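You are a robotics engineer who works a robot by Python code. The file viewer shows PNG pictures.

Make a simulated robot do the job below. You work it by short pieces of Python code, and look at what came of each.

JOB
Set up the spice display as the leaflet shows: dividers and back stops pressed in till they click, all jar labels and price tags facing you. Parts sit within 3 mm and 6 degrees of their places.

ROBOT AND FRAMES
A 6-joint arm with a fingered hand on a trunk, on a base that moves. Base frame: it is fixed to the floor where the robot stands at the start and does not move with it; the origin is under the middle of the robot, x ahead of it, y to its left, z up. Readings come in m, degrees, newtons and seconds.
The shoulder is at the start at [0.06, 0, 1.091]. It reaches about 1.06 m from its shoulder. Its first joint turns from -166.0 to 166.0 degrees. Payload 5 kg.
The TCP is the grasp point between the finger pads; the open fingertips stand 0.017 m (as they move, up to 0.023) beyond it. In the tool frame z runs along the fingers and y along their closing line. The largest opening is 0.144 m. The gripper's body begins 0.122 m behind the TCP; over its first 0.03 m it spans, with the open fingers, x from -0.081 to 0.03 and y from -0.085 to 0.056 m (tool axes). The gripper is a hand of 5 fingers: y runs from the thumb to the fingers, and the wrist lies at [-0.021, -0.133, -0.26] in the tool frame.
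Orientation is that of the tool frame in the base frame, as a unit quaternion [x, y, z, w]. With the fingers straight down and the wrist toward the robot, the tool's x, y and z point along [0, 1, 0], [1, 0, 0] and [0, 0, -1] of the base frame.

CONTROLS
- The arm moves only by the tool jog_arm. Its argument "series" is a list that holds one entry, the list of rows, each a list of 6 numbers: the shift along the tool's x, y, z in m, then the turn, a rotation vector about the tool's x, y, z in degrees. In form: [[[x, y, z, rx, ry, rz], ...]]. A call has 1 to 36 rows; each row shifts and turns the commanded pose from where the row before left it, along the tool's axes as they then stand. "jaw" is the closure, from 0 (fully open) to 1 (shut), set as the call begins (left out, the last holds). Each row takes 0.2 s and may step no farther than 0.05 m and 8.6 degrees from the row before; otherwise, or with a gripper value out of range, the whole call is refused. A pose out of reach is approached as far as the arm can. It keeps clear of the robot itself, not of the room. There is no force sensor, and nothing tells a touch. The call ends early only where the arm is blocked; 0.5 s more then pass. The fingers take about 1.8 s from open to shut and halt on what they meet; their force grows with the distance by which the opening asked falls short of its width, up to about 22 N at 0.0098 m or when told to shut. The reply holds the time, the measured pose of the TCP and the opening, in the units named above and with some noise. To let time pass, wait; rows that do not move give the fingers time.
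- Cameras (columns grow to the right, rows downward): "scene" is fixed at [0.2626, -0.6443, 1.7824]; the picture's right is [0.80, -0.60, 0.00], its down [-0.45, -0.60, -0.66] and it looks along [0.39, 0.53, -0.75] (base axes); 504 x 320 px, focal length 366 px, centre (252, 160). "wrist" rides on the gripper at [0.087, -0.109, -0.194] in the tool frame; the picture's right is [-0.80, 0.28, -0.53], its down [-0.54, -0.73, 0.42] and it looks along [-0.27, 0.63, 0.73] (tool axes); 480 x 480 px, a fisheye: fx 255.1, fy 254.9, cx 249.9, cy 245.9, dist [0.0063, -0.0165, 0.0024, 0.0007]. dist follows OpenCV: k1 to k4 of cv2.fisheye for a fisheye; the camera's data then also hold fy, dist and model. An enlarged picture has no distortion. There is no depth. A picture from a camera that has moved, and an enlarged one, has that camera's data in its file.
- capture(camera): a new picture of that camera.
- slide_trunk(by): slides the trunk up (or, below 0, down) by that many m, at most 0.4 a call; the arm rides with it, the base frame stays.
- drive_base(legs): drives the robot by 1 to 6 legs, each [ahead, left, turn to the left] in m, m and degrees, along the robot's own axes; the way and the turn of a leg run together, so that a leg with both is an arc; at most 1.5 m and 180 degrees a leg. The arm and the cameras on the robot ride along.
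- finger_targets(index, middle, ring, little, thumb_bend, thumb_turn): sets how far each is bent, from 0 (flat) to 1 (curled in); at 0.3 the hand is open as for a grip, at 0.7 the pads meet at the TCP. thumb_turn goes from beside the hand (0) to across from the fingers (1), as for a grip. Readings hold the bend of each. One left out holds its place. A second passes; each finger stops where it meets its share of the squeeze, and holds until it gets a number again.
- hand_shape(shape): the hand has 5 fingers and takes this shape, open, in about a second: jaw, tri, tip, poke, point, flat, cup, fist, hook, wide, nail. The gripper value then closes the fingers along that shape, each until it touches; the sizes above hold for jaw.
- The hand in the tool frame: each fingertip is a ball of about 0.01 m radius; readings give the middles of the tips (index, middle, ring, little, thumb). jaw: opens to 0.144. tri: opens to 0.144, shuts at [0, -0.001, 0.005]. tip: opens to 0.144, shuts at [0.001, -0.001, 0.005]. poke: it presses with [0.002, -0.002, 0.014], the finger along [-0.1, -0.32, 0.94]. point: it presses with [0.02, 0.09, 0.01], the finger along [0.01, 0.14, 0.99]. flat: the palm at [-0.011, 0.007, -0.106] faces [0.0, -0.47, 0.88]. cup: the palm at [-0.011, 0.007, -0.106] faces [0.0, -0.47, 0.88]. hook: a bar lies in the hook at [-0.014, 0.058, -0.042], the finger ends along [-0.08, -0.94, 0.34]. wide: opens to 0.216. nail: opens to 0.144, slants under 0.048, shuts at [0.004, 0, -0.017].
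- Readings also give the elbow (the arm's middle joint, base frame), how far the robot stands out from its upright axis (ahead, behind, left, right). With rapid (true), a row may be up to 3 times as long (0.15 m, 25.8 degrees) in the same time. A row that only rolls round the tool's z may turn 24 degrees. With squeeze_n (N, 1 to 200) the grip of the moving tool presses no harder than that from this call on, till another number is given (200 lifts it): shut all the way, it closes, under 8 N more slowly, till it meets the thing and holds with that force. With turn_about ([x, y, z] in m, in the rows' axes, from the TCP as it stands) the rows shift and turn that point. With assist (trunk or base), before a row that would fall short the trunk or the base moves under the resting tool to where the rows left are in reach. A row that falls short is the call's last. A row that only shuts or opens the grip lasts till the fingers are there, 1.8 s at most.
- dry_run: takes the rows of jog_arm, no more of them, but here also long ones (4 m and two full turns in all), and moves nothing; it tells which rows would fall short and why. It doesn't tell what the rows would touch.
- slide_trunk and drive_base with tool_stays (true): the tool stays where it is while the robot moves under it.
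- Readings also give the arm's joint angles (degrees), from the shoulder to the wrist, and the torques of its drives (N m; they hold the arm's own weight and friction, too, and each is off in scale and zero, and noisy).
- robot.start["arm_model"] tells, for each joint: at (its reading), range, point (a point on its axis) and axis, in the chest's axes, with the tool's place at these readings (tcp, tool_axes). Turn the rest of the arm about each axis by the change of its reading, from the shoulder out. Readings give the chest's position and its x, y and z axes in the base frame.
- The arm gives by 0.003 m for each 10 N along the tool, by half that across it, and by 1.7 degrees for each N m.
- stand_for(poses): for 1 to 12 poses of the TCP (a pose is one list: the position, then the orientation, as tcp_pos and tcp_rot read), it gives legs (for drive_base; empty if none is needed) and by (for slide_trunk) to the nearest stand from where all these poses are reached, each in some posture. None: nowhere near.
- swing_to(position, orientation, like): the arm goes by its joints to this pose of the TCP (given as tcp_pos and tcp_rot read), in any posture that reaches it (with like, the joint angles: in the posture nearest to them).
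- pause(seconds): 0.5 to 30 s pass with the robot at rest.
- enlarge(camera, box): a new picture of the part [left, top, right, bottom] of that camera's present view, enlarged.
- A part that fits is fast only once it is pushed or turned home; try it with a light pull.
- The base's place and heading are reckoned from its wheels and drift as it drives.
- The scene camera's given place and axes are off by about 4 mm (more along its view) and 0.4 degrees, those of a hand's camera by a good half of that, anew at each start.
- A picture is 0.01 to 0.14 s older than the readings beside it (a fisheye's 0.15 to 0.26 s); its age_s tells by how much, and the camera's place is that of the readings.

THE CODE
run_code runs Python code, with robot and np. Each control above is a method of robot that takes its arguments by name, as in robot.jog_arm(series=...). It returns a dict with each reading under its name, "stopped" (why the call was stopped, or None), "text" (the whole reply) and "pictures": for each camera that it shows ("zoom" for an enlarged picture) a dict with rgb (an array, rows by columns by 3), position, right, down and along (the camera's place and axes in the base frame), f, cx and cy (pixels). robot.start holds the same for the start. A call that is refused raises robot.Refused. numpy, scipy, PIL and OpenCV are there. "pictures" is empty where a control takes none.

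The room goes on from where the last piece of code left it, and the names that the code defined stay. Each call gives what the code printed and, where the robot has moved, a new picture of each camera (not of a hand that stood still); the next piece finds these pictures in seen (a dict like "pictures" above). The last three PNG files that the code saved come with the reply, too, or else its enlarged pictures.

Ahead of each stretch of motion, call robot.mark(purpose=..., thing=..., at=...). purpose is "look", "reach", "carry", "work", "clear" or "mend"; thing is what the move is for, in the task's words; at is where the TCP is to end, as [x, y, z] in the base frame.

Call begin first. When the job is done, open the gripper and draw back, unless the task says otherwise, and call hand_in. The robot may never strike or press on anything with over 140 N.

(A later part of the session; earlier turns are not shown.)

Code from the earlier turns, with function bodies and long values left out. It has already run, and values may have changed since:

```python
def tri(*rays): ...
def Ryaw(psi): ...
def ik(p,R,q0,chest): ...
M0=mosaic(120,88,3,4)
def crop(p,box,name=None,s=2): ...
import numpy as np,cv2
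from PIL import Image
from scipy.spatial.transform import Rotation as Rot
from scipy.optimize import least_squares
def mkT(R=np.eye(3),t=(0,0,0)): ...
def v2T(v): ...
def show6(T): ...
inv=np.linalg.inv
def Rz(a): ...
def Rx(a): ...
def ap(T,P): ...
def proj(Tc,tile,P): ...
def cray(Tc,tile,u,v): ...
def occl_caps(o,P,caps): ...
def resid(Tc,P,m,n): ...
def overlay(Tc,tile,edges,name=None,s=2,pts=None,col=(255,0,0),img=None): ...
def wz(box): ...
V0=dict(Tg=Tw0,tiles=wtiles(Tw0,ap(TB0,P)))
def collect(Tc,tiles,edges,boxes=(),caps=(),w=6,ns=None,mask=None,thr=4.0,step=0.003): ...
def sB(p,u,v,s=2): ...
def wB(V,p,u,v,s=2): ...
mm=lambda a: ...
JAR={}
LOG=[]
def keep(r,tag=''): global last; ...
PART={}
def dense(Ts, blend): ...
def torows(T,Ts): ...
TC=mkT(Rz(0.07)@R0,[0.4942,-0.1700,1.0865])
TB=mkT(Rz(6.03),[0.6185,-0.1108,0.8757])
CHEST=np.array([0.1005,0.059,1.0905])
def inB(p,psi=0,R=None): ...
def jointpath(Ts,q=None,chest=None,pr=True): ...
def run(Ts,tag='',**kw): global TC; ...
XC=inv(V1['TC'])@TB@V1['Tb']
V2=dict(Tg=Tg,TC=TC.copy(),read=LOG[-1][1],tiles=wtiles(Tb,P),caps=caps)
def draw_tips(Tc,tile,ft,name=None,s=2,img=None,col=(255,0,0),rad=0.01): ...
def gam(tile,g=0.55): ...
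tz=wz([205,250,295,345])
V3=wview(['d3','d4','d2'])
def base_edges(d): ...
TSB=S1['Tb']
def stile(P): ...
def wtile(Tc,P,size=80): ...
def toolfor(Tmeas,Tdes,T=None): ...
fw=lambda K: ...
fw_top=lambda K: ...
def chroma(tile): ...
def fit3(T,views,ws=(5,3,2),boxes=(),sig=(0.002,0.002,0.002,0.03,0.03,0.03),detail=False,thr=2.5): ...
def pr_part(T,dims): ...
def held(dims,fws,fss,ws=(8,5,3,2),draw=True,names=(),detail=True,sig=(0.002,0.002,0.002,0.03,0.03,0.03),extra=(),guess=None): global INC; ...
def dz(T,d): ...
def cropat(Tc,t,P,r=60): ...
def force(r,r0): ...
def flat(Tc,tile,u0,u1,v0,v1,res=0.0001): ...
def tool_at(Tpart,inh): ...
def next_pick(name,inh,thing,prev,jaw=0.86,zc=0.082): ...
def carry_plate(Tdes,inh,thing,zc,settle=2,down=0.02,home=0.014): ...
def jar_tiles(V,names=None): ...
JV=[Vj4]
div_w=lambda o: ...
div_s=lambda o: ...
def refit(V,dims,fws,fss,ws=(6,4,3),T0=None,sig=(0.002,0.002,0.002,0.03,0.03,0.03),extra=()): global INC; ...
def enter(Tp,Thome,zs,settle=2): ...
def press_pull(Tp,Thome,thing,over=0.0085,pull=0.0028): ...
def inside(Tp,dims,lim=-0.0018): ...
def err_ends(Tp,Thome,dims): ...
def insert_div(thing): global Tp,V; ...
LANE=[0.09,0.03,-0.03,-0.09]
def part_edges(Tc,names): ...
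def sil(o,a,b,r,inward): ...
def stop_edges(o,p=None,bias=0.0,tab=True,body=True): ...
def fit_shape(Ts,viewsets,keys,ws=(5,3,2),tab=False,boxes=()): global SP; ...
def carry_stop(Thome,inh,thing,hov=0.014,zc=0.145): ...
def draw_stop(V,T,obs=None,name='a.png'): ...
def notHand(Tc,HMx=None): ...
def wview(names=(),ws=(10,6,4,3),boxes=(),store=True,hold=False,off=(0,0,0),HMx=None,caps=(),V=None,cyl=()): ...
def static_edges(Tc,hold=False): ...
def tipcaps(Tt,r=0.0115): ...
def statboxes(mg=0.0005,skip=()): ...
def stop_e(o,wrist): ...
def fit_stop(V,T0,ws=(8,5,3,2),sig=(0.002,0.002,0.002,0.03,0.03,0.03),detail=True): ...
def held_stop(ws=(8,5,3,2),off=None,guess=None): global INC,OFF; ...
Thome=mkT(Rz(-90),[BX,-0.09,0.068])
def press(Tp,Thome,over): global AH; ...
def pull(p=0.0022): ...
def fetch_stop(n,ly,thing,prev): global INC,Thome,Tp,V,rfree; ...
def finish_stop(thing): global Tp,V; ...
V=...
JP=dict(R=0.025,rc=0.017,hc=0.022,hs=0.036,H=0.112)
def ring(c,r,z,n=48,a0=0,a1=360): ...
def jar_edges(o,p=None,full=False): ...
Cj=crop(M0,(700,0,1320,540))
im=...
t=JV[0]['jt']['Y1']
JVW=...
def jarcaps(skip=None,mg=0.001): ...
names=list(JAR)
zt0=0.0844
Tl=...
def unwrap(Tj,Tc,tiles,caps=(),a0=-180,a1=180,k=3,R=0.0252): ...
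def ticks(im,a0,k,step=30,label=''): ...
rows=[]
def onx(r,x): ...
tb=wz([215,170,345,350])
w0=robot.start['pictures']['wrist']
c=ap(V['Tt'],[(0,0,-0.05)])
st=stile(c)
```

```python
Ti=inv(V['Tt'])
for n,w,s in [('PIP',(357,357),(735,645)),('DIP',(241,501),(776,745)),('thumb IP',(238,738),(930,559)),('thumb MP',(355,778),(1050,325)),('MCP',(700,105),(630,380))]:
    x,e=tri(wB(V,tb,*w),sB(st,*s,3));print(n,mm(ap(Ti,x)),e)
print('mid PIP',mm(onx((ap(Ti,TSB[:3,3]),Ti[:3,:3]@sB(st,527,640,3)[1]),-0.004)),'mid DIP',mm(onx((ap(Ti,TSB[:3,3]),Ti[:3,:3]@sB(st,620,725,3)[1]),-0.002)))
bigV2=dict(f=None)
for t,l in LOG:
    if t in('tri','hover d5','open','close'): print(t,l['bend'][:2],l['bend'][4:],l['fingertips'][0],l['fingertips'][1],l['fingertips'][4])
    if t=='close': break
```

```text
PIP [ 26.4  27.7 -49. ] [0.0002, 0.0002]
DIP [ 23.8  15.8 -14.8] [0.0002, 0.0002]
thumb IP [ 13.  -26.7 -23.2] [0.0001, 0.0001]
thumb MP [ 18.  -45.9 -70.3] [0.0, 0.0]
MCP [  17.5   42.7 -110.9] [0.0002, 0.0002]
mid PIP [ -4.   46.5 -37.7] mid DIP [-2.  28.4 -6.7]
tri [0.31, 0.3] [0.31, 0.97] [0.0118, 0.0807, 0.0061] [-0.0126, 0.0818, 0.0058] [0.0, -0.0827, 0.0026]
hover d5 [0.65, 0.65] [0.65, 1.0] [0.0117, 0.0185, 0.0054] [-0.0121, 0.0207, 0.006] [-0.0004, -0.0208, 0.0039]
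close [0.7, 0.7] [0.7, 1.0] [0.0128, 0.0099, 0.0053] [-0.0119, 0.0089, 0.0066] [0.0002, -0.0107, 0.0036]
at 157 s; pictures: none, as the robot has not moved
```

```python
def hand_spheres(yf=0.0285,yt=0.0315):
    S=[]
    def seg(a,b,r0,r1,n=7):
        for s in np.linspace(0,1,n): S.append(np.r_[np.array(a)*(1-s)+np.array(b)*s,r0*(1-s)+r1*s])
    for x in(-0.012,0.012):
        seg((x,yf,0.0055),(x,yf+0.018,-0.0075),0.0105,0.011);seg((x,yf+0.018,-0.0075),(x,yf+0.028,-0.04),0.0115,0.013)
        seg((x-0.004,yf+0.018,-0.0075),(x+0.004,yf+0.018,-0.0075),0.0118,0.0118,3)
    seg((0,-yt,0.004),(0,-yt-0.012,-0.021),0.0118,0.013);seg((0,-yt-0.012,-0.021),(0,-0.052,-0.065),0.013,0.016)
    return np.array(S)
HSP=hand_spheres()
def cyl_dist(P,c,r,ztop,zbot):
    dr=np.hypot(P[:,0]-c[0],P[:,1]-c[1])-r;dzz=np.maximum(P[:,2]-ztop,zbot-P[:,2])
    return np.where((dr>0)&(dzz>0),np.hypot(dr,dzz),np.maximum(dr,dzz))
def clear(Tt,jars,S=None):
    S=HSP if S is None else S
    P=ap(Tt,S[:,:3]);m=1.0
    for c in jars:
        m=min(m,(cyl_dist(P,c,0.017,c[2],c[2]-0.03)-S[:,3]).min(),(cyl_dist(P,c,0.025,c[2]-0.031,c[2]-0.11)-S[:,3]).min())
    return m
GZ=0.0025
psis=np.arange(-210,121,10)
def cl_row(p,others): return [int(round(1000*min(0.03,clear(mkT(Ryaw(a),p-[0,0,GZ]),others)))) for a in psis]
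HJ=0.112
p=np.array([0,0,HJ])
print('psi      ',' '.join('%4d'%a for a in psis))
for nm,oth in [('left',[(0,.06)]),('right',[(0,-.06)]),('backrow',[(.054,0),(.054,.06),(.054,-.06)])]:
    print('%-9s'%nm,' '.join('%4d'%c for c in cl_row(p,[np.r_[o,HJ] for o in oth])))
for n in JAR: print('%-9s'%n,' '.join('%4d'%c for c in cl_row(JAR[n],[JAR[k] for k in JAR if k!=n])))
def reach_scan(p):
    res={}
    T=inB(p,-60);q0,e=ik(T[:3,3],T[:3,:3],[0,40,70,-55,75,60],CHEST)
    if e>1e-4:
        T=inB(p,-30);q0,e=ik(T[:3,3],T[:3,:3],[0,50,60,-35,55,30],CHEST);st=-30
    else: st=-60
    for rng in (range(st,121,10),range(st,-211,-10)):
        q=q0
        for a in rng:
            T=inB(p,a);q,e=ik(T[:3,3],T[:3,:3],q,CHEST);res[a]=(q,e)
    return res
print('elbow angle at pick (0 = out of reach), worst of grip height and lifted')
for n in JAR:
    r1=reach_scan(JAR[n]);r2=reach_scan(JAR[n]+[0,0,0.06]);print('%-9s'%n,' '.join('%4d'%(min(r1[a][0][2],r2[a][0][2]) if max(r1[a][1],r2[a][1])<1e-4 else 0) for a in psis))
print('j6 at place')
for x in(0.03,-0.024):
    for y in LANE:
        r1=reach_scan(np.array([x,y,0.11]));print('%-9s'%('%d,%d'%(x*1000,y*1000)),' '.join('%4d'%(r1[a][0][5] if r1[a][1]<1e-4 else 0) for a in psis))
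```

```text
psi       -210 -200 -190 -180 -170 -160 -150 -140 -130 -120 -110 -100  -90  -80  -70  -60  -50  -40  -30  -20  -10    0   10   20   30   40   50   60   70   80   90  100  110  120
left        11   18   23   28   30   29   23   17   11    5    0   -3   -4   -3    0    5   11   17   23   29   30   28   23   18   11    3   -4   -7  -10   -9   -7   -9  -10   -7
right       23   29   30   28   23   18   11    3   -4   -7  -10   -9   -7   -9  -10   -7   -4    3   11   18   23   28   30   29   23   17   11    5    0   -3   -4   -3    0    5
backrow      0   -5   -9  -10   -9   -5    0    6   12   15   19   19   12    7    4    4    0   -6  -10  -12  -12  -10  -12  -12  -10   -6    0    4    4    7   12   19   19   15
Y1          26   21   18   17   18   21   25   24   16    8    2   -2   -2    0    0   -2   -1    3   10    7    8   10    9    7    9   14   20   25   19   14   10    8    8   11
B1          10    7    4    2    3    6   10    3   -2   -3   -1    0   -2   -3    0    6    9    1   -4   -6   -6   -4   -6   -7   -5    0    7    8    2   -2   -2    0    0   -2
R1          26   21   18   17   18   21   20   12    4   -2   -4   -3   -1   -3   -4   -2    3   10   10    7    9   11    9    7    9    3   -2   -3   -1    0   -2   -3    0    6
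G1          18   24   21   21   22   25   30   28   21   16   11    7    6    7   10   15   20   17   13   11   13   14   12   11   14   12    4   -2   -4   -3   -1   -3   -4   -2
G2          10    7    8   10    9    7    9   11    4   -2   -4   -3   -1   -3   -4   -2    3   10   18   21   18   17   18   21   25   27   21   15   10    7    6    7   10   15
R2          -4   -6   -6   -4   -6   -7   -5    0    4   -2   -4   -3   -1   -3   -4   -2    3   10   12    7    4    2    3    6   11   11    4   -2   -4   -3   -1   -3   -4   -2
B2          10    7    9   11    9    7    9   14    9    3   -1   -1    1    1   -1   -1    4   10   18   21   18   17   18   21   20   11    4   -2   -4   -3   -1   -3   -4   -2
Y2          13   11   13   14   12   11   14   19   26   20   15   11    9    9   12   16   21   27   29   24   21   21   22   25   25   16    9    3   -1   -1    1    1   -1   -1
elbow angle at pick (0 = out of reach), worst of grip height and lifted
Y1           0    0    0    0    0    0    0    0    0    0   21   41   52   61   68   74   79   83   86   88   89   88   87   84   80   75   69   62   53   43   26    0    0    0
B1           0    0    0    0    0    0    0    0    0    0    0   36   49   58   66   72   76   80   83   84   84   83   80   77   72   66   58   49   36    0    0    0    0    0
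R1           0    0    0    0    0    0    0    0    0    0   32   46   56   64   71   76   80   83   85   85   84   83   79   75   70   63   55   45   30    0    0    0    0    0
G1           0    0    0    0    0    0    0    0    0    0   27   43   54   62   68   73   77   79   80   80   79   76   72   67   60   52   40   19    0    0    0    0    0    0
G2           0    0    0    0    0    0    0    0    0    0    0    0    0    0   31   45   53   59   63   66   67   66   64   60   54   46   34    0    0    0    0    0    0    0
R2           0    0    0    0    0    0    0    0    0    0    0    0    0    0   37   48   55   60   63   65   65   64   61   56   49   38   14    0    0    0    0    0    0    0
B2           0    0    0    0    0    0    0    0    0    0    0    0    0    0   37   47   54   58   61   62   61   59   55   48   38   16    0    0    0    0    0    0    0    0
Y2           0    0    0    0    0    0    0    0    0    0    0    0    0    0   27   40   47   52   54   54   52   48   41   29    0    0    0    0    0    0    0    0    0    0
j6 at place
30,90      145  136  129  123  118  113  110  106  103  100   97   94   90   86   81   75   67   54   34    2  -34  -61  -80  -94 -105 -115 -124 -133 -141 -150 -159 -167    0    0
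30,30      137  129  122  117  113  109  106  103  100   97   94   91   87   82   77   69   59   42   14  -21  -51  -73  -88 -100 -111 -120 -129 -137 -146 -155 -164    0    0    0
30,-30     128  121  115  111  107  104  101   99   96   93   90   87   83   78   71   62   48   26   -6  -39  -63  -81  -94 -105 -115 -124 -133 -141 -150 -160 -169    0    0    0
30,-90     116  110  106  103  101   99   97   94   92   89   86   83   79   73   65   54   36    9  -23  -51  -71  -86  -98 -108 -118 -127 -136 -145 -155 -165    0    0    0    0
-24,90     147  140  133  127  122  117  113  110  106  103  100   96   92   88   82   75   65   51   28   -6  -41  -67  -85  -99 -110 -120 -128 -137 -145 -153 -161 -170    0    0
-24,30     140  133  127  121  117  113  109  106  103   99   96   92   88   83   77   68   56   36    5  -31  -60  -79  -94 -106 -116 -125 -133 -142 -150 -158 -167    0    0    0
-24,-30    133  126  120  116  112  108  105  102   99   96   92   88   84   78   71   61   44   18  -17  -50  -72  -88 -100 -111 -120 -129 -137 -146 -155 -163    0    0    0    0
-24,-90    124  118  113  109  106  103  100   98   95   92   88   84   79   73   64   51   30   -1  -35  -61  -79  -93 -104 -114 -123 -132 -141 -150 -159 -168    0    0    0    0
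at 157 s; pictures: none, as the robot has not moved
```

```python
import functools,itertools
LAB={'Y1':22,'R1':56.5,'G2':72,'R2':12.5,'G1':-26,'B2':-49.5,'Y2':-60.5,'B1':15}
LY={'R':0.09,'Y':0.03,'G':-0.03,'B':-0.09};RX=[0.0298,-0.0235]
RP={n:(reach_scan(JAR[n]),reach_scan(JAR[n]+[0,0,0.06])) for n in JAR}
RQ={(r,c):reach_scan(np.array([RX[r],LY[c],0.11])) for r in(0,1) for c in LY}
def interp(res,a,j):
    a0=int(np.floor(a/10)*10);a1=a0+10
    if a0<-210 or a1>120 or res[a0][1]>1e-4 or res[a1][1]>1e-4: return None
    s=(a-a0)/10;return res[a0][0][j]*(1-s)+res[a1][0][j]*s
@functools.lru_cache(None)
def cpick(n,a,left): return clear(mkT(Ryaw(a),JAR[n]-[0,0,GZ]),[JAR[k] for k in left if k!=n])
@functools.lru_cache(None)
def cplace(r,c,a,placed): return clear(mkT(Ryaw(a),[RX[r],LY[c],HJ-GZ]),[np.array([RX[rr],LY[cc],HJ]) for rr,cc in placed])
@functools.lru_cache(None)
def options(n,r,left,placed):
    out=[]
    for a in range(-110,85,5):
        e=[interp(R_,a,2) for R_ in RP[n]]
        if None in e or min(e)<38: continue
        for rot in (180-LAB[n],-180-LAB[n]):
            b=int(round(a+rot));j6=interp(RQ[(r,n[0])],b,5)
            if j6 is None or j6<-158 or b<-178: continue
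            c=min(cpick(n,a,left),cplace(r,n[0],b,placed))
            out.append((min(c,0.012)*1000+min(min(e)-38,20)*0.08+min(j6+158,25)*0.05+min(b+178,30)*0.05-abs(rot)*0.01,a,b,round(c*1000,1),round(min(e)),round(j6)))
    return max(out) if out else None
@functools.lru_cache(None)
def best(left,placed):
    if not left: return (99,0,())
    r=0 if len(placed)<4 else 1;res=(-99,0,())
    for n in left:
        if (r,n[0]) in placed: continue
        o=options(n,r,left,placed)
        if o is None: continue
        b=best(tuple(k for k in left if k!=n),tuple(sorted(placed+((r,n[0]),))))
        if b[0]<-50: continue
        cand=(min(o[3],8,b[0]),o[0]+b[1],((n,r)+o[1:],)+b[2])
        if cand[:2]>res[:2]: res=cand
    return res
for lb in (0,15,30):
    LAB['B1']=lb;options.cache_clear();best.cache_clear()
    b=best(tuple(JAR),());print(lb,b[:2]);[print('   ',x) for x in b[2]]
```

```text
0 (8, np.float64(108.72789534801916))
    ('R2', 0, 35, -158, np.float64(13.6), 44, 113)
    ('G2', 0, -45, 63, np.float64(35.1), 57, -145)
    ('Y1', 0, 50, -152, np.float64(13.0), 70, 107)
    ('B2', 0, -5, -136, np.float64(14.5), 61, 94)
    ('R1', 1, -40, 84, np.float64(10.3), 83, -157)
    ('Y2', 1, -10, -130, np.float64(10.8), 52, 103)
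    ('G1', 1, 25, -129, np.float64(10.2), 64, 99)
    ('B1', 1, 50, -130, np.float64(10.8), 59, 95)
15 (8, np.float64(108.57789534801915))
    ('R2', 0, 35, -158, np.float64(13.6), 44, 113)
    ('G2', 0, -45, 63, np.float64(35.1), 57, -145)
    ('Y1', 0, 50, -152, np.float64(13.0), 70, 107)
    ('B1', 0, 50, -145, np.float64(14.8), 59, 96)
    ('R1', 1, -40, 84, np.float64(10.3), 83, -157)
    ('Y2', 1, -10, -130, np.float64(10.8), 52, 103)
    ('G1', 1, 25, -129, np.float64(10.2), 64, 99)
    ('B2', 1, 0, -130, np.float64(10.8), 59, 95)
30 (8, np.float64(107.82789534801915))
    ('R2', 0, 35, -158, np.float64(13.6), 44, 113)
    ('G2', 0, -45, 63, np.float64(35.1), 57, -145)
    ('Y1', 0, 50, -152, np.float64(13.0), 70, 107)
    ('B1', 0, 50, -160, np.float64(14.8), 59, 99)
    ('R1', 1, -40, 84, np.float64(10.3), 83, -157)
    ('Y2', 1, -10, -130, np.float64(10.8), 52, 103)
    ('G1', 1, 25, -129, np.float64(10.2), 64, 99)
    ('B2', 1, 0, -130, np.float64(10.8), 59, 95)
at 157 s; pictures: none, as the robot has not moved
```

```python
src='''
def lerpT(A,B,s):
    v=Rot.from_matrix(A[:3,:3].T@B[:3,:3]).as_rotvec()
    return mkT(A[:3,:3]@Rot.from_rotvec(v*s).as_matrix(),A[:3,3]*(1-s)+B[:3,3]*s)
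def planD(D,v=0.042,w=8.2,v0=0.010,v1=0.006,acc=0.012):
    dl=np.array([np.linalg.norm(b[:3,3]-a[:3,3]) for a,b in zip(D,D[1:])])
    da=np.array([np.degrees(Rot.from_matrix(a[:3,:3].T@b[:3,:3]).magnitude()) for a,b in zip(D,D[1:])])
    ds=np.maximum(np.maximum(dl,da/w*v),1e-9);s=np.r_[0,np.cumsum(ds)];sm=(s[1:]+s[:-1])/2
    sp=np.minimum(v,np.minimum(np.sqrt(v0**2*0.5+2*acc*sm*0.7),np.sqrt(v1**2*0.5+2*acc*(s[-1]-sm)*0.5)))
    t=np.r_[0,np.cumsum(ds/sp)];n=max(1,int(np.ceil(t[-1]-1e-6)));out=[]
    for tt in np.linspace(0,t[-1],n+1)[1:]:
        i=min(len(D)-2,np.searchsorted(t,tt)-1);out.append(lerpT(D[i],D[i+1],min(1,(tt-t[i])/(t[i+1]-t[i]))))
    out[-1]=D[-1];return out
'''
open('/workdir/lib.py','a').write(src);exec(src)
def psi_of(Tb_,near):
    a=np.degrees(np.arctan2(Tb_[1,1],Tb_[0,1]));return a+360*np.round((near-a)/360)
def turn_path(Tg_,psi0,psi1,vias,blend,s0,s1,bias=1.0,**kw):
    """B-frame vias; the turn runs from arc length s0 after the start to s1 before the end"""
    A=inv(TB)@TC;G=inv(TB)@Tg_;psi0=psi_of(A,psi0);psi1=psi_of(G,psi1)
    Pp=np.array([T[:3,3] for T in dense([mkT(t=p) for p in [A[:3,3]]+list(vias)+[G[:3,3]]],blend)[0]])
    s=np.r_[0,np.cumsum(np.linalg.norm(np.diff(Pp,axis=0),axis=1))];su=np.linspace(0,s[-1],300);Pp=np.c_[[np.interp(su,s,Pp[:,k]) for k in range(3)]].T
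    u=np.clip((su-s0)/(s[-1]-s1-s0),0,1);u=1-(1-u)**bias
    k=np.ones(15)/15;u=np.convolve(np.r_[np.zeros(7),u,np.ones(7)],k,'valid');u[0]=0;u[-1]=1
    e0=Rot.from_matrix(Ryaw(psi0).T@A[:3,:3]).as_rotvec();e1=Rot.from_matrix(Ryaw(psi1).T@G[:3,:3]).as_rotvec()
    D=[TB@mkT(Ryaw(psi0+(psi1-psi0)*a)@Rot.from_rotvec(e0*(1-a)+e1*a).as_matrix(),p) for a,p in zip(u,Pp)]
    D[0]=TC.copy();D[-1]=Tg_.copy();return planD(D,**kw)
def check(Ts,show=False):
    Q=jointpath(Ts);T=TC
    if len(Ts)<=36: rows=torows(TC,Ts)
    else: rows=torows(TC,[Ts[i] for i in np.unique(np.linspace(0,len(Ts)-1,36).round().astype(int))])
    dr=robot.dry_run(series=[rows])['text'].split('\n')[0];print(dr)
    if show: print([(mm((inv(TB)@T)[:3,3]).round(0).tolist(),round(psi_of(inv(TB)@T,-60))) for T in Ts])
    return dr.startswith('every')
INJ=mkT(t=(0,0.001,-GZ))@mkT(Rx(180))     # jar in the tool, before its turn about its own axis
def jar_tool(p,psi): return TB@mkT(Ryaw(psi),p)@inv(mkT(t=(0,0.001,-GZ)))
Tg_=jar_tool(JAR['G2'],-38);cur=(inv(TB)@TC)[:3,3];g=(inv(TB)@Tg_)[:3,3]
Ts=turn_path(Tg_,-178,-38,[np.r_[cur[:2],0.135],np.r_[g[:2],0.135]],[(0.035,0.06),(0.05,0.025)],0.042,0.06,bias=1.3)
ok=check(Ts,True)
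HO=hand_spheres(0.031,0.032)
print([round(1000*clear(inv(TB)@T,list(JAR.values()),HO)) for T in Ts])
```

```text
rows 25 end [-11.  44.  66. -49.  55.  48.] max step [2. 4. 5. 4. 6. 7.] min|j5| 55.0 elbow 64.0 78.0 err 0.0
every row is in reach
[([56.0, 91.0, 73.0], -182), ([56.0, 91.0, 92.0], -182), ([58.0, 92.0, 111.0], -177), ([63.0, 94.0, 120.0], -171), ([73.0, 99.0, 128.0], -163), ([85.0, 104.0, 132.0], -155), ([97.0, 110.0, 134.0], -147), ([110.0, 116.0, 135.0], -139), ([124.0, 122.0, 135.0], -131), ([137.0, 128.0, 135.0], -123), ([151.0, 134.0, 135.0], -115), ([165.0, 141.0, 135.0], -107), ([179.0, 148.0, 135.0], -99), ([194.0, 154.0, 135.0], -91), ([209.0, 161.0, 135.0], -83), ([225.0, 169.0, 135.0], -75), ([242.0, 177.0, 135.0], -67), ([260.0, 185.0, 135.0], -59), ([280.0, 194.0, 135.0], -51), ([299.0, 203.0, 135.0], -44), ([322.0, 213.0, 133.0], -39), ([340.0, 222.0, 121.0], -38), ([344.0, 223.0, 104.0], -38), ([344.0, 223.0, 91.0], -38), ([344.0, 223.0, 84.0], -38)]
[126, 131, 136, 135, 132, 129, 124, 119, 112, 103, 93, 82, 69, 59, 47, 36, 33, 32, 33, 33, 30, 22, 9, 4, 4]
at 157 s; pictures: scene, wrist
```

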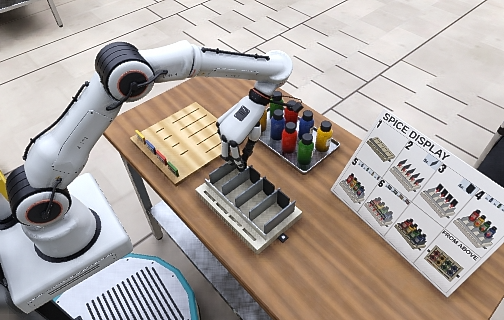

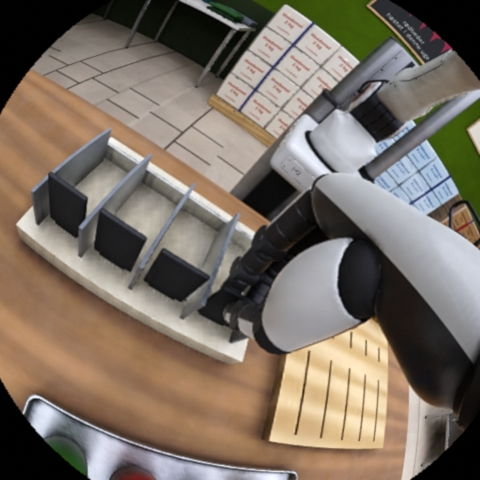

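```python
import inspect
G=globals()
print(show6(inv(TB)@TC),show6(inv(TB)@Tg_))
assert check(Ts,True)
robot.mark(purpose='clear',thing='fourth back stop',at=[float(x) for x in TC[:3,3]])
run([TC],'open',jaw=0.86)
robot.mark(purpose='reach',thing='green jar',at=[float(x) for x in Tg_[:3,3]])
run(Ts+[Ts[-1]],'reach',jaw=0.70)
print(last['fingertips'])
```

```text
[  56.09   90.79   62.1   124.16 -127.86   -4.18] [ 343.54  223.32   83.99 -161.78  -78.91    0.  ]
rows 25 end [-11.  44.  66. -49.  55.  48.] max step [2. 4. 5. 4. 6. 7.] min|j5| 55.0 elbow 64.0 78.0 err 0.0
every row is in reach
[([56.0, 91.0, 73.0], -182), ([56.0, 91.0, 92.0], -182), ([58.0, 92.0, 111.0], -177), ([63.0, 94.0, 120.0], -171), ([73.0, 99.0, 128.0], -163), ([85.0, 104.0, 132.0], -155), ([97.0, 110.0, 134.0], -147), ([110.0, 116.0, 135.0], -139), ([124.0, 122.0, 135.0], -131), ([137.0, 128.0, 135.0], -123), ([151.0, 134.0, 135.0], -115), ([165.0, 141.0, 135.0], -107), ([179.0, 148.0, 135.0], -99), ([194.0, 154.0, 135.0], -91), ([209.0, 161.0, 135.0], -83), ([225.0, 169.0, 135.0], -75), ([242.0, 177.0, 135.0], -67), ([260.0, 185.0, 135.0], -59), ([280.0, 194.0, 135.0], -51), ([299.0, 203.0, 135.0], -44), ([322.0, 213.0, 133.0], -39), ([340.0, 222.0, 121.0], -38), ([344.0, 223.0, 104.0], -38), ([344.0, 223.0, 91.0], -38), ([344.0, 223.0, 84.0], -38)]
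open t 158.9 stopped None read-cmd(tool) [ 1.08  0.59 -1.24  0.01  0.14 -0.04] w 0.021 q [  4.5  42.9  72.2 -53.8 132.2 123.1] chest z 1.0897
reach t 164.6 stopped None read-cmd(tool) [-0.18 -0.07  0.49 -0.04 -0.01  0.06] w 0.0432 q [-11.4  43.7  66.6 -49.2  54.3  48.4] chest z 1.0906
[[0.0129, 0.0308, 0.0054], [-0.0125, 0.0324, 0.006], [-0.0352, -0.0108, -0.078], [-0.0516, -0.012, -0.0877], [0.0004, -0.0335, 0.0044]]
at 165 s; pictures: scene, wrist
```

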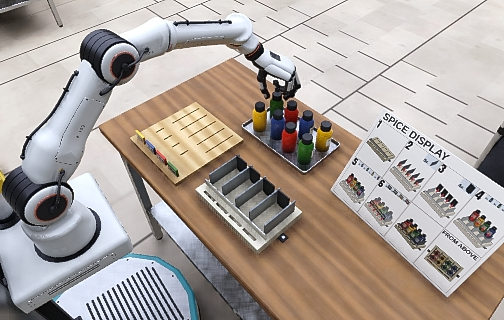

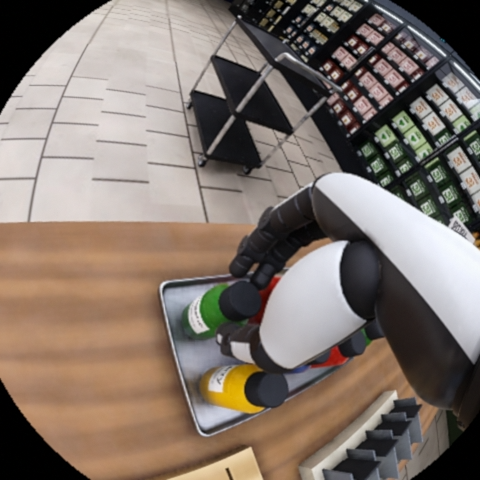

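```python
Tt=inv(TB)@TC;Tb=Tt@XC
def jarpts(T): return ap(T,[[dx,dy,z_] for dx in(-.026,.026) for dy in(-.026,.026) for z_ in(0.002,-0.112)])
Tj=mkT(t=JAR['G2'])
W=wtile(Tb,jarpts(Tj));S=stile(jarpts(Tj))
E=[(ap(Tj,a),ap(Tj,b)) for a,b,*_ in jar_edges((inv(Tj)@Tb)[:3,3],full=True)]
im=overlay(Tb,W,E,None,2);draw_tips
Image.fromarray(im).save('a.png')
Image.fromarray(cv2.resize(gam(W) if not isinstance(gam(W),dict) else gam(W)['rgb'],None,fx=2,fy=2,interpolation=cv2.INTER_CUBIC)).save('b.png')
Image.fromarray(cv2.resize(S['rgb'],None,fx=2,fy=2,interpolation=cv2.INTER_CUBIC)).save('c.png')
print(W['rgb'].shape,S['rgb'].shape,W['f'],S['f'])
```

```text
(480, 480, 3) (320, 504, 3) 970.2 2197.9
at 165 s; pictures: a.png, b.png, c.png
```

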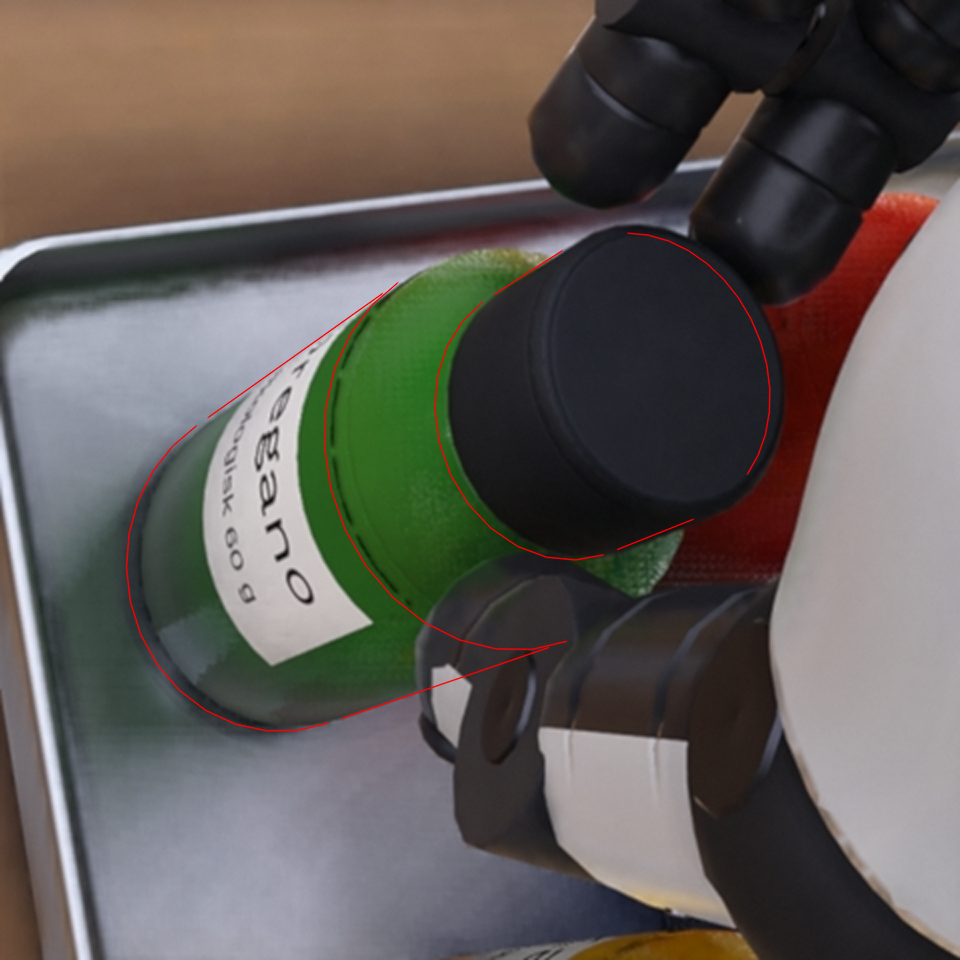

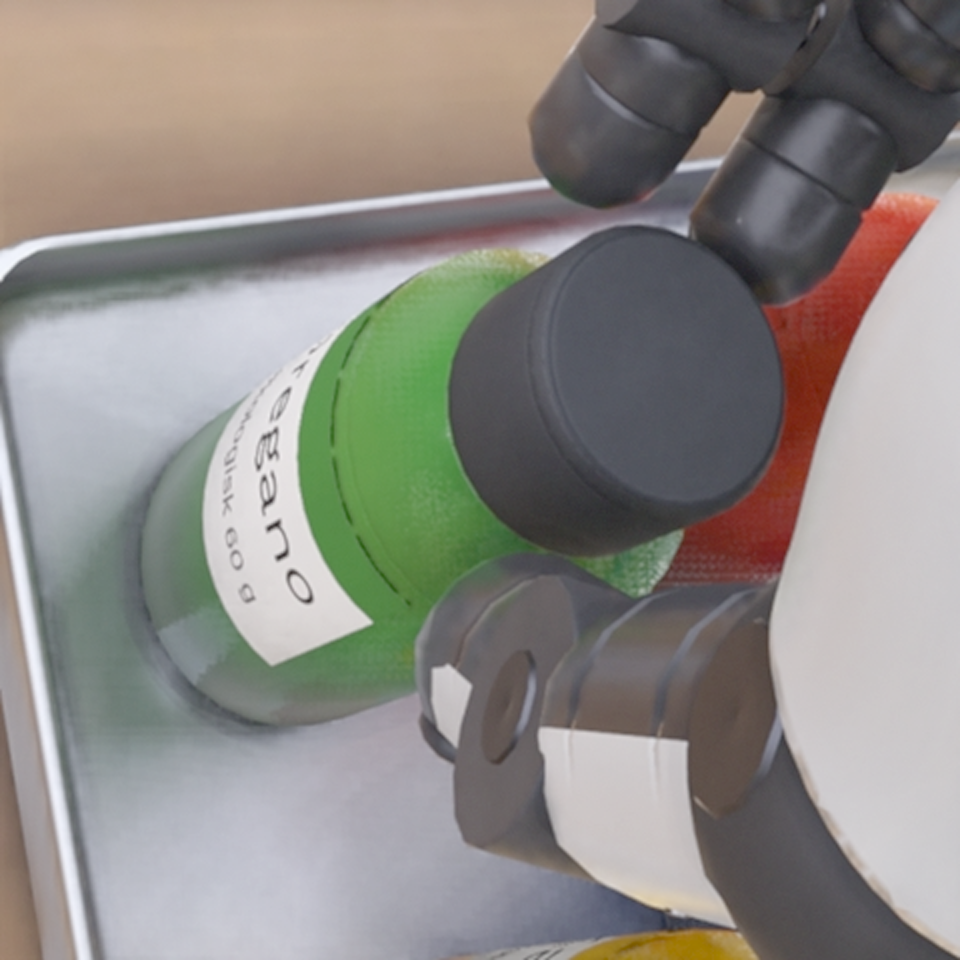

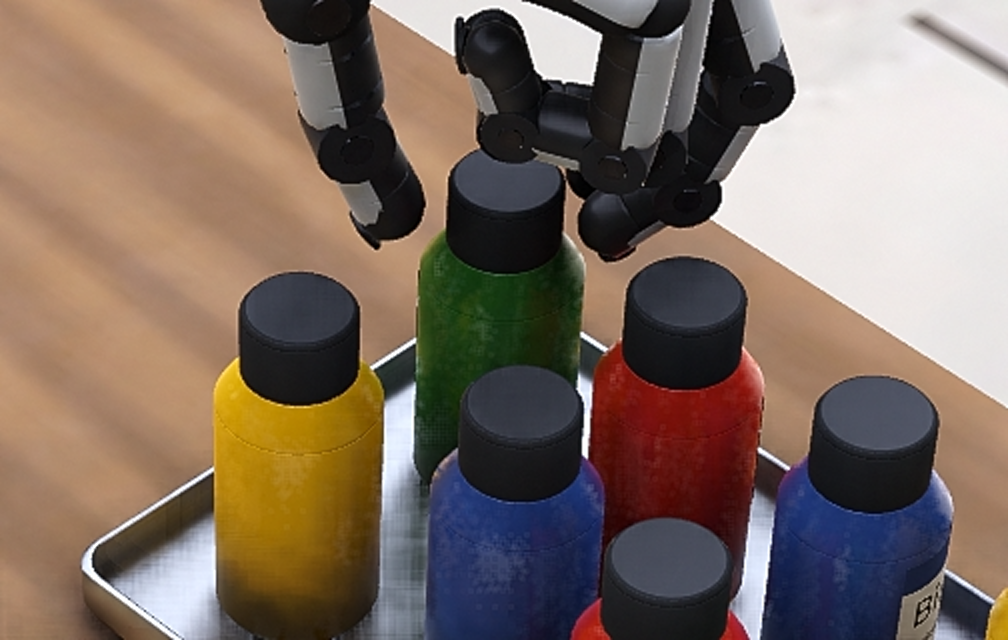

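```python
def jw(o): return jar_edges(o,full=False)
def fit_jar(T0,Tb,Ws,Ss,caps_w,caps_s,ws=(8,5,3,2),sig=(0.003,0.003,0.002,0.02,0.02,1e-5),boxes=(),full=False):
    views=[]
    if Ws: views.append((Tb,Ws,caps_w,lambda o:jar_edges(o,full=full)))
    if Ss: views.append((TSB,Ss,caps_s,lambda o:jar_edges(o,full=full)))
    T,obs=fit3(T0,views,ws=ws,sig=sig,boxes=boxes,detail=True)
    return T,obs
Tj2,obs=fit_jar(Tj,Tb,[W],[],tipcaps(Tt),[],ws=(10,6,4,3),sig=(0.003,0.003,0.0003,0.002,0.002,1e-5))
print(show6(Tj2),'in tool',show6(inv(Tt)@Tj2))
E=[(ap(Tj2,a),ap(Tj2,b)) for a,b,*_ in jar_edges((inv(Tj2)@Tb)[:3,3],full=True)]
overlay(Tb,W,E,'a.png',2,pts=obs[0]['m'])
u=unwrap(Tj2,Tb,[W],a0=10,a1=180,k=6);Image.fromarray(ticks(cv2.resize(u,None,fx=1,fy=5),10,6,10)).save('b.png')
import glob;print(glob.glob('/usr/share/fonts/**/*.ttf',recursive=True)[:20])
```

```text
edges [(0, 1, 11, 0.7, 1.0), (0, 2, 10, 0.1, 1.0), (0, 3, 42, -1.2, 0.5), (0, 7, 2, 0.8, 1.0), (0, 8, 2, 0.4, 1.0), (0, 9, 2, 0.4, 1.0), (0, 10, 2, 0.2, 1.0), (0, 11, 2, -1.6, 0.0), (0, 12, 2, -0.7, 1.0), (0, 13, 2, -0.7, 1.0), (0, 14, 2, -0.6, 1.0), (0, 15, 2, -0.1, 1.0), (0, 16, 2, 0.2, 1.0), (0, 17, 2, 0.7, 1.0)]
[344.9  220.52  86.57  -0.1    0.27  -0.  ] in tool [  -1.36    2.8    -2.58 -161.76  -78.89   -0.45]
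[]
at 165 s; pictures: a.png, b.png
```

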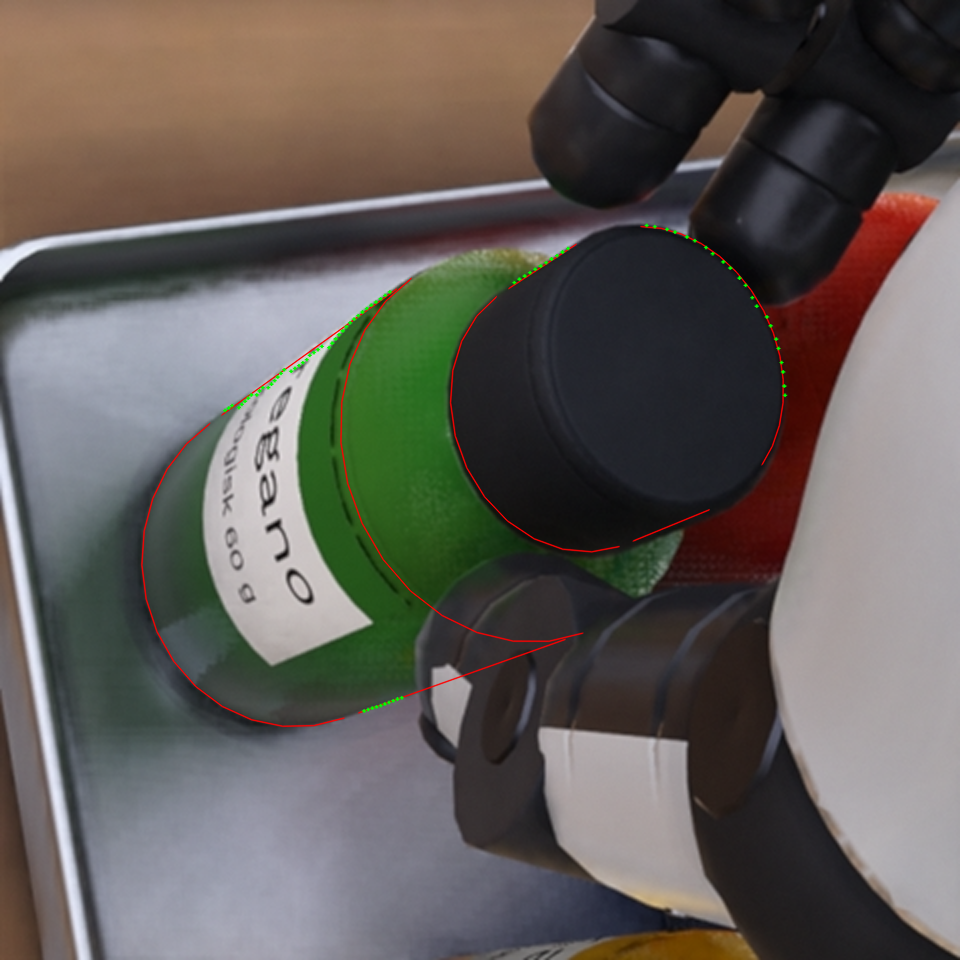

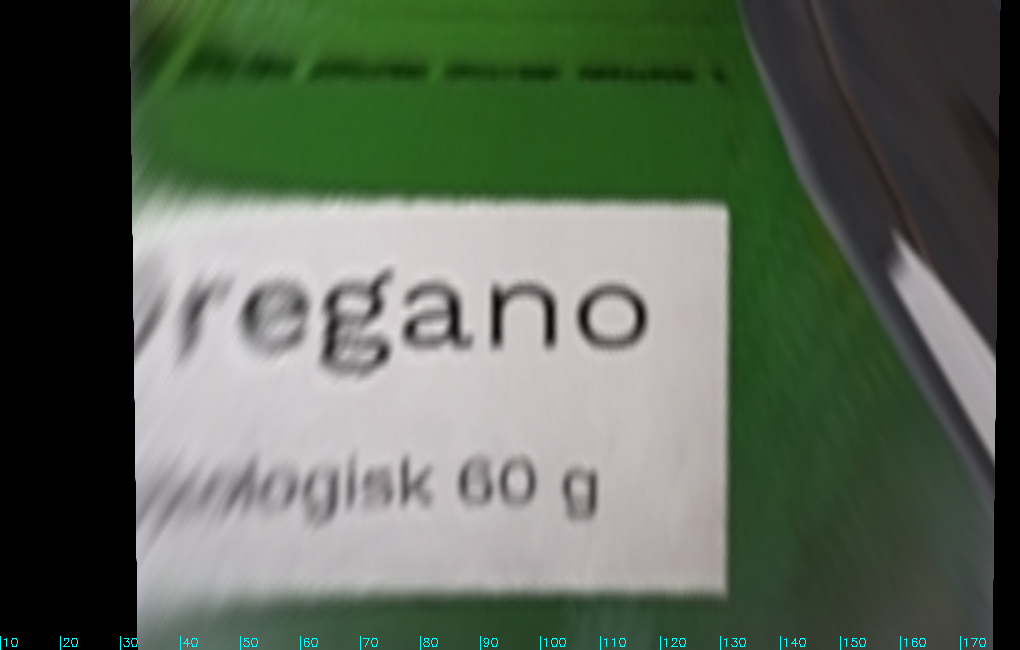

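```python
HW=60.3
LAB={'Y1':81.5-HW,'R1':116-HW,'G2':131.3-HW,'R2':72-HW,'G1':-85.5+HW,'B2':-109+HW,'Y2':-120+HW,'B1':30}
PLACED={}
def box_dist(P,T,d):
    Q=ap(inv(T),P)-[0,0,-d[2]/2];q=abs(Q)-np.array(d)/2
    return np.linalg.norm(np.maximum(q,0),axis=1)+np.minimum(q.max(1),0)
JS=np.vstack([ring((0,0),0.025,z_,24) for z_ in np.linspace(-0.036,-0.112,12)]+[ring((0,0),r_,-0.112,16) for r_ in (0.008,0.017)]+[ring((0,0),0.017,0,12)])
def obst_dist(P,skip=None,rad=0):
    m={}
    for n,c in list(JAR.items())+[('p'+k,v) for k,v in PLACED.items()]:
        if n==skip: continue
        m[n]=min((cyl_dist(P,c,0.017,c[2],c[2]-0.03)-rad).min(),(cyl_dist(P,c,0.025,c[2]-0.028,c[2]-0.112)-rad).min())
    for n,(T,d) in PART.items():
        if n!=skip: m[n]=(box_dist(P,T,d)-rad).min()
    k=min(m,key=m.get);return round(m[k]*1000),k
def path_clear(Ts,inj=None,skip=None,S=None):
    S=HSP if S is None else S;out=[];prev=TC
    for T in Ts:
        w=[]
        for s in (0.33,0.66,1):
            Tt=inv(TB)@lerpT(prev,T,s);w.append((obst_dist(ap(Tt@inj,JS),skip) if inj is not None else (999,''),obst_dist(ap(Tt,S[:,:3]),skip,S[:,3])))
        out.append((min(a for a,b in w),min(b for a,b in w)));prev=T
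    if inj is not None: print(' jar ',' '.join('%d%s'%a for a,b in out))
    print(' hand',' '.join('%d%s'%b for a,b in out))
Tg2=TC@mkT(t=(-0.001,0.0013,0))
robot.mark(purpose='reach',thing='green jar',at=[float(x) for x in Tg2[:3,3]])
run([Tg2],'centre')
run([TC,TC,TC],'close',jaw=1.0)
print(last['fingertips'])
Tt=inv(TB)@TC;Tb=Tt@XC
W=wtile(Tb,jarpts(Tj));S=stile(jarpts(Tj))
Tj3,obs=fit_jar(Tt@inv(inv(TB)@Tg2)@Tj2,Tb,[W],[],tipcaps(Tt),[],ws=(10,6,4,3),sig=(0.003,0.003,0.0003,0.02,0.02,1e-5),full=True)
print(show6(Tj3),'in tool',show6(inv(Tt)@Tj3))
E=[(ap(Tj3,a),ap(Tj3,b)) for a,b,*_ in jar_edges((inv(Tj3)@Tb)[:3,3],full=True)]
overlay(Tb,W,E,'a.png',2,pts=obs[0]['m'])
u=unwrap(Tj3,Tb,[W],a0=10,a1=180,k=6);Image.fromarray(ticks(cv2.resize(u,None,fx=1,fy=3),10,6,10)).save('b.png')
```

```text
centre t 165.2 stopped None read-cmd(tool) [-1.77 -0.22  0.39 -0.04 -0.01  0.06] w 0.0432 q [-11.2  43.7  66.6 -49.1  54.2  48.2] chest z 1.0905
close t 166.7 stopped None read-cmd(tool) [-1.8  -0.08 -0.01 -0.14 -0.07  0.06] w 0.0245 q [-11.2  43.7  66.7 -49.1  54.1  48.3] chest z 1.0906
[[0.0136, 0.0194, 0.0056], [-0.0121, 0.021, 0.0038], [-0.0348, -0.0098, -0.0845], [-0.0509, -0.0102, -0.0943], [0.0, -0.0253, 0.0042]]
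   edges [(0, 1, 10, 0.1, 1.0), (0, 2, 23, -0.0, 1.0), (0, 3, 41, -1.4, 0.4), (0, 7, 2, 2.9, 0.0), (0, 8, 2, 2.7, 0.0), (0, 9, 2, 0.6, 1.0), (0, 10, 1, 0.7, 1.0), (0, 13, 2, -0.3, 1.0), (0, 14, 2, 0.4, 0.5), (0, 15, 2, 1.2, 0.0), (0, 18, 2, 0.2, 1.0), (0, 19, 2, -0.2, 1.0), (0, 20, 2, -0.3, 1.0), (0, 21, 2, -0.5, 1.0), (0, 22, 2, -0.5, 1.0), (0, 23, 2, -0.3, 1.0), (0, 24, 2, -0.1, 1.0), (0, 30, 3, 1.4, 0.0), (0, 31, 3, 2.5, 0.0), (0, 32, 3, -0.0, 1.0), (0, 33, 3, -0.1, 1.0), (0, 34, 3, 0.1, 1.0), (0, 35, 3, 0.2, 1.0), (0, 36, 3, 0.2, 1.0), (0, 37, 3, -0.0, 1.0), (0, 38, 3, -0.1, 1.0), (0, 39, 3, -0.4, 1.0), (0, 40, 3, -0.3, 1.0), (0, 41, 3, -0.3, 0.7), (0, 42, 3, 1.8, 0.3), (0, 43, 3, -0.1, 1.0), (0, 44, 3, 1.1, 0.3), (0, 45, 2, 1.4, 0.5), (0, 46, 3, 0.1, 1.0), (0, 47, 3, 0.8, 1.0), (0, 48, 3, 1.1, 0.0), (0, 49, 2, 1.3, 0.0), (0, 50, 3, 1.8, 0.0), (0, 51, 3, 2.1, 0.0), (0, 52, 3, 2.3, 0.0), (0, 53, 1, 2.4, 0.0), (0, 54, 1, -3.4, 0.0)]
[344.34 222.79  86.69  -0.64   0.37   0.  ] in tool [  1.07  -0.34  -2.71 161.41  78.72   0.96]
at 167 s; pictures: scene, wrist, a.png, b.png
```

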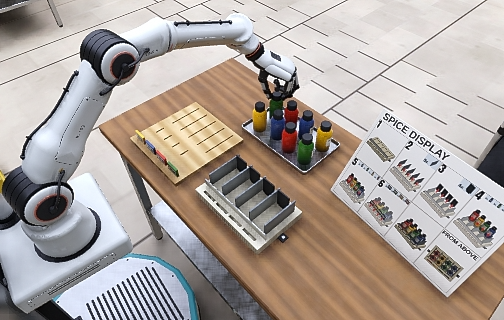

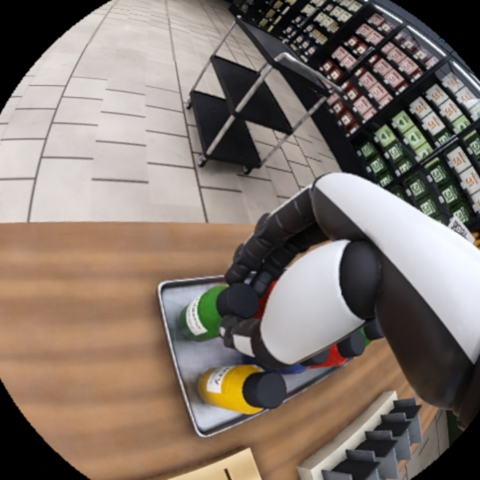

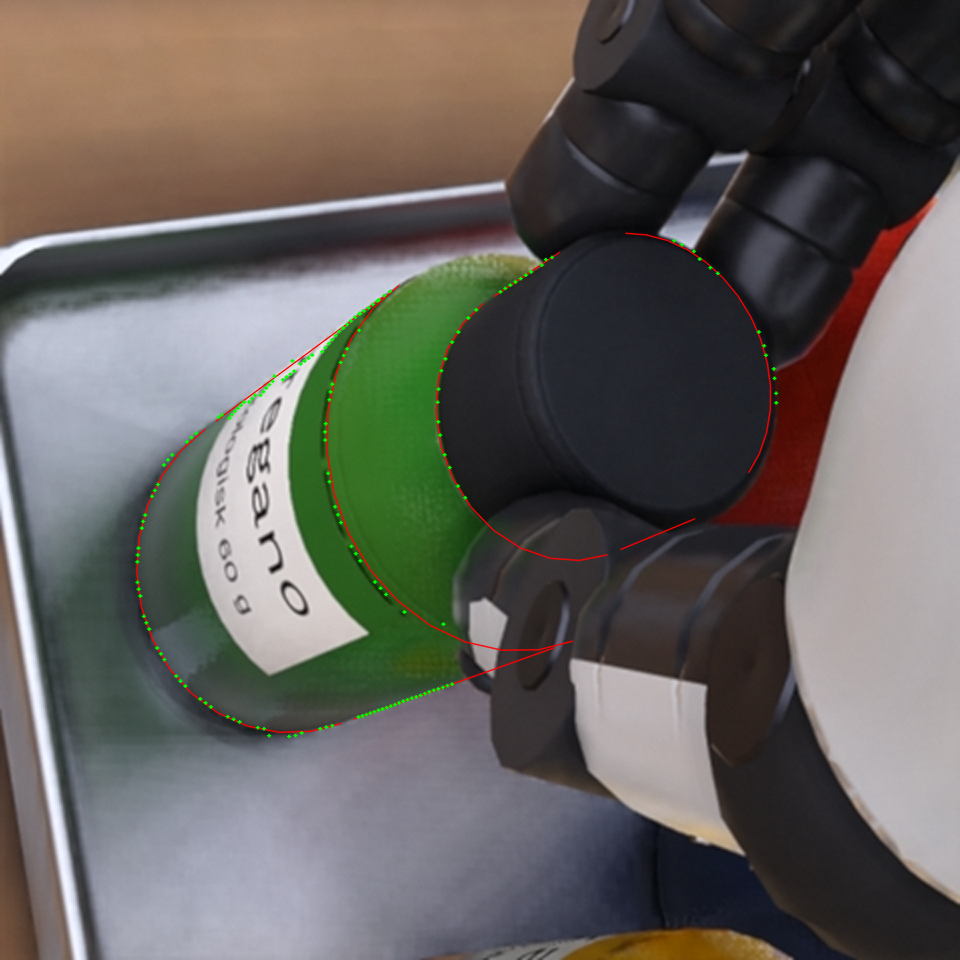

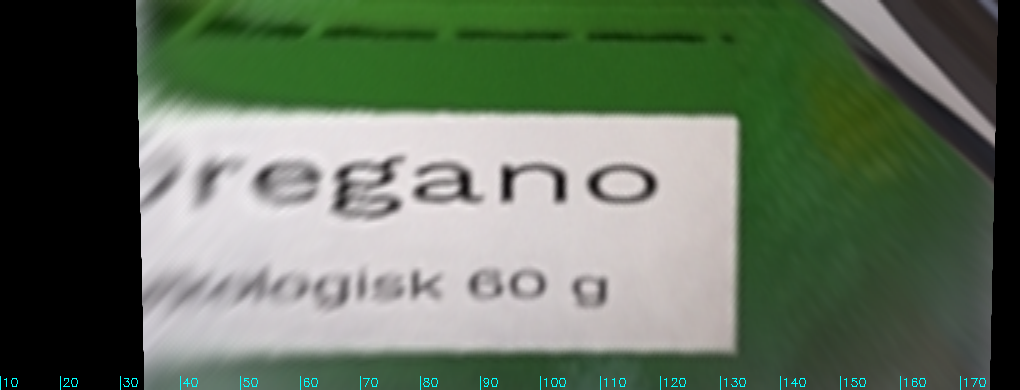

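```python
INJ=mkT(t=(0.0007,-0.0002,-GZ))
def jar_tool(p,psi): return TB@mkT(Ryaw(psi),p)@inv(INJ)
Tt=inv(TB)@TC
# jar frame with x toward the label's middle
Tjl=Tj3@mkT(Rz(133-HW))
IJ=inv(Tt)@Tjl
def jhome(x,y,zb): return mkT(Rz(180),(x,y,zb+HJ))
def jtool(Tjd,IJ): return TB@Tjd@inv(IJ)
Th_=jtool(jhome(0.023,LY['G'],0.064),IJ)
p0=Tt[:3,3];p1=(inv(TB)@Th_)[:3,3]
Ts=turn_path(Th_,-38,70,[p0+[0,0,0.15],np.r_[p1[:2],0.215]],[(0.028,0.03),(0.045,0.02)],0.03,0.04,bias=1.0)
Ts=Ts+[Ts[-1]]*2
ok=check(Ts,True);path_clear(Ts,IJ,'G2')
```

```text
rows 22 end [  35.   26.   83.    1.  106. -150.] max step [ 4.  5.  8. 11.  9. 18.] min|j5| 51.0 elbow 60.0 84.0 err 0.0
every row is in reach
[([344.0, 222.0, 95.0], -38), ([344.0, 222.0, 113.0], -37), ([344.0, 222.0, 139.0], -33), ([344.0, 222.0, 170.0], -26), ([344.0, 222.0, 207.0], -18), ([327.0, 208.0, 232.0], -10), ([298.0, 185.0, 231.0], -3), ([268.0, 162.0, 230.0], 5), ([239.0, 139.0, 228.0], 13), ([210.0, 116.0, 226.0], 21), ([180.0, 93.0, 224.0], 29), ([151.0, 70.0, 222.0], 37), ([122.0, 47.0, 221.0], 45), ([93.0, 24.0, 219.0], 53), ([68.0, 4.0, 218.0], 59), ([47.0, -12.0, 216.0], 65), ([30.0, -26.0, 208.0], 69), ([24.0, -30.0, 193.0], 69), ([24.0, -30.0, 180.0], 69), ([24.0, -30.0, 173.0], 69), ([24.0, -30.0, 173.0], 69), ([24.0, -30.0, 173.0], 69)]
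 jar  21R2 21R2 21R2 21R2 26R2 32R2 36B1 34B1 32B1 33B1 40R1 57R1 56S2 42S2 40S2 38S2 31S3 17S3 8S3 8S3 8S3 8S3
 hand 12R2 19R2 32R2 55R2 86R2 117Y1 129R2 127B1 125B1 125B1 125R1 128R1 139R1 136S3 133S3 131S2 124S3 108S3 96S3 89S3 89S3 89S3
at 167 s; pictures: scene, wrist
```

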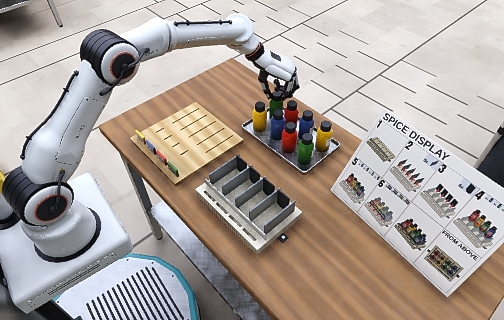

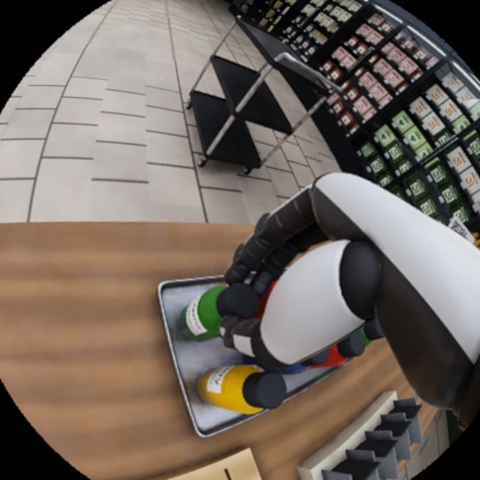

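```python
Tfin=jtool(jhome(RX[0],LY['G'],0),IJ)
robot.mark(purpose='carry',thing='green jar',at=[float(x) for x in Tfin[:3,3]])
run(Ts,'carry')
JAR0=dict(JAR);del JAR['G2']
def jcaps(Tj,mg=0.002): return [(ap(Tj,[0,0,-0.012]),ap(Tj,[0,0,-0.03]),0.0205+mg),(ap(Tj,[0,0,-0.042]),ap(Tj,[0,0,-0.098]),0.0275+mg)]
def placedcaps(): return sum([jcaps(mkT(t=p),0.001) for p in PLACED.values()],[])
Tj=inv(TB)@TC@IJ
V=wview(caps=jcaps(Tj,0.004)+placedcaps(),ws=(10,6,4,3))
Tj=V['Tt']@IJ
W=wtile(V['Tb'],jarpts(Tj));S=stile(jarpts(Tj))
def draw_jar(Tc,t,T,name,pts=None,s=2):
    E=[(ap(T,a),ap(T,b)) for a,b,*_ in jar_edges((inv(T)@Tc)[:3,3],full=True)]
    E+=[(ap(T,[.0252*np.cos(a),.0252*np.sin(a),-.047]),ap(T,[.0252*np.cos(a),.0252*np.sin(a),-.082])) for a in np.radians([-HW,0,HW])]
    return overlay(Tc,t,E,name,s,pts=pts)
draw_jar(V['Tb'],W,Tj,'a.png');draw_jar(TSB,S,Tj,'b.png');print(last['fingertips'])
```

```text
carry t 171.2 stopped None read-cmd(tool) [-0.33 -0.94 -1.84 -0.04  0.39  0.22] w 0.0229 q [  35.1   25.5   82.5    0.1  106.4 -149.9] chest z 1.0912
wrist pnp n 1365 med 0.22 inl 0.92 tool-cmd [-0.88 -0.32  0.32 -0.09  0.26 -0.04] tiles 9
[[0.0136, 0.0194, 0.0056], [-0.0123, 0.0203, 0.0057], [-0.0346, -0.0061, -0.0936], [-0.0523, -0.0078, -0.0996], [0.0009, -0.0268, 0.0048]]
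at 171 s; pictures: scene, wrist, a.png, b.png
```

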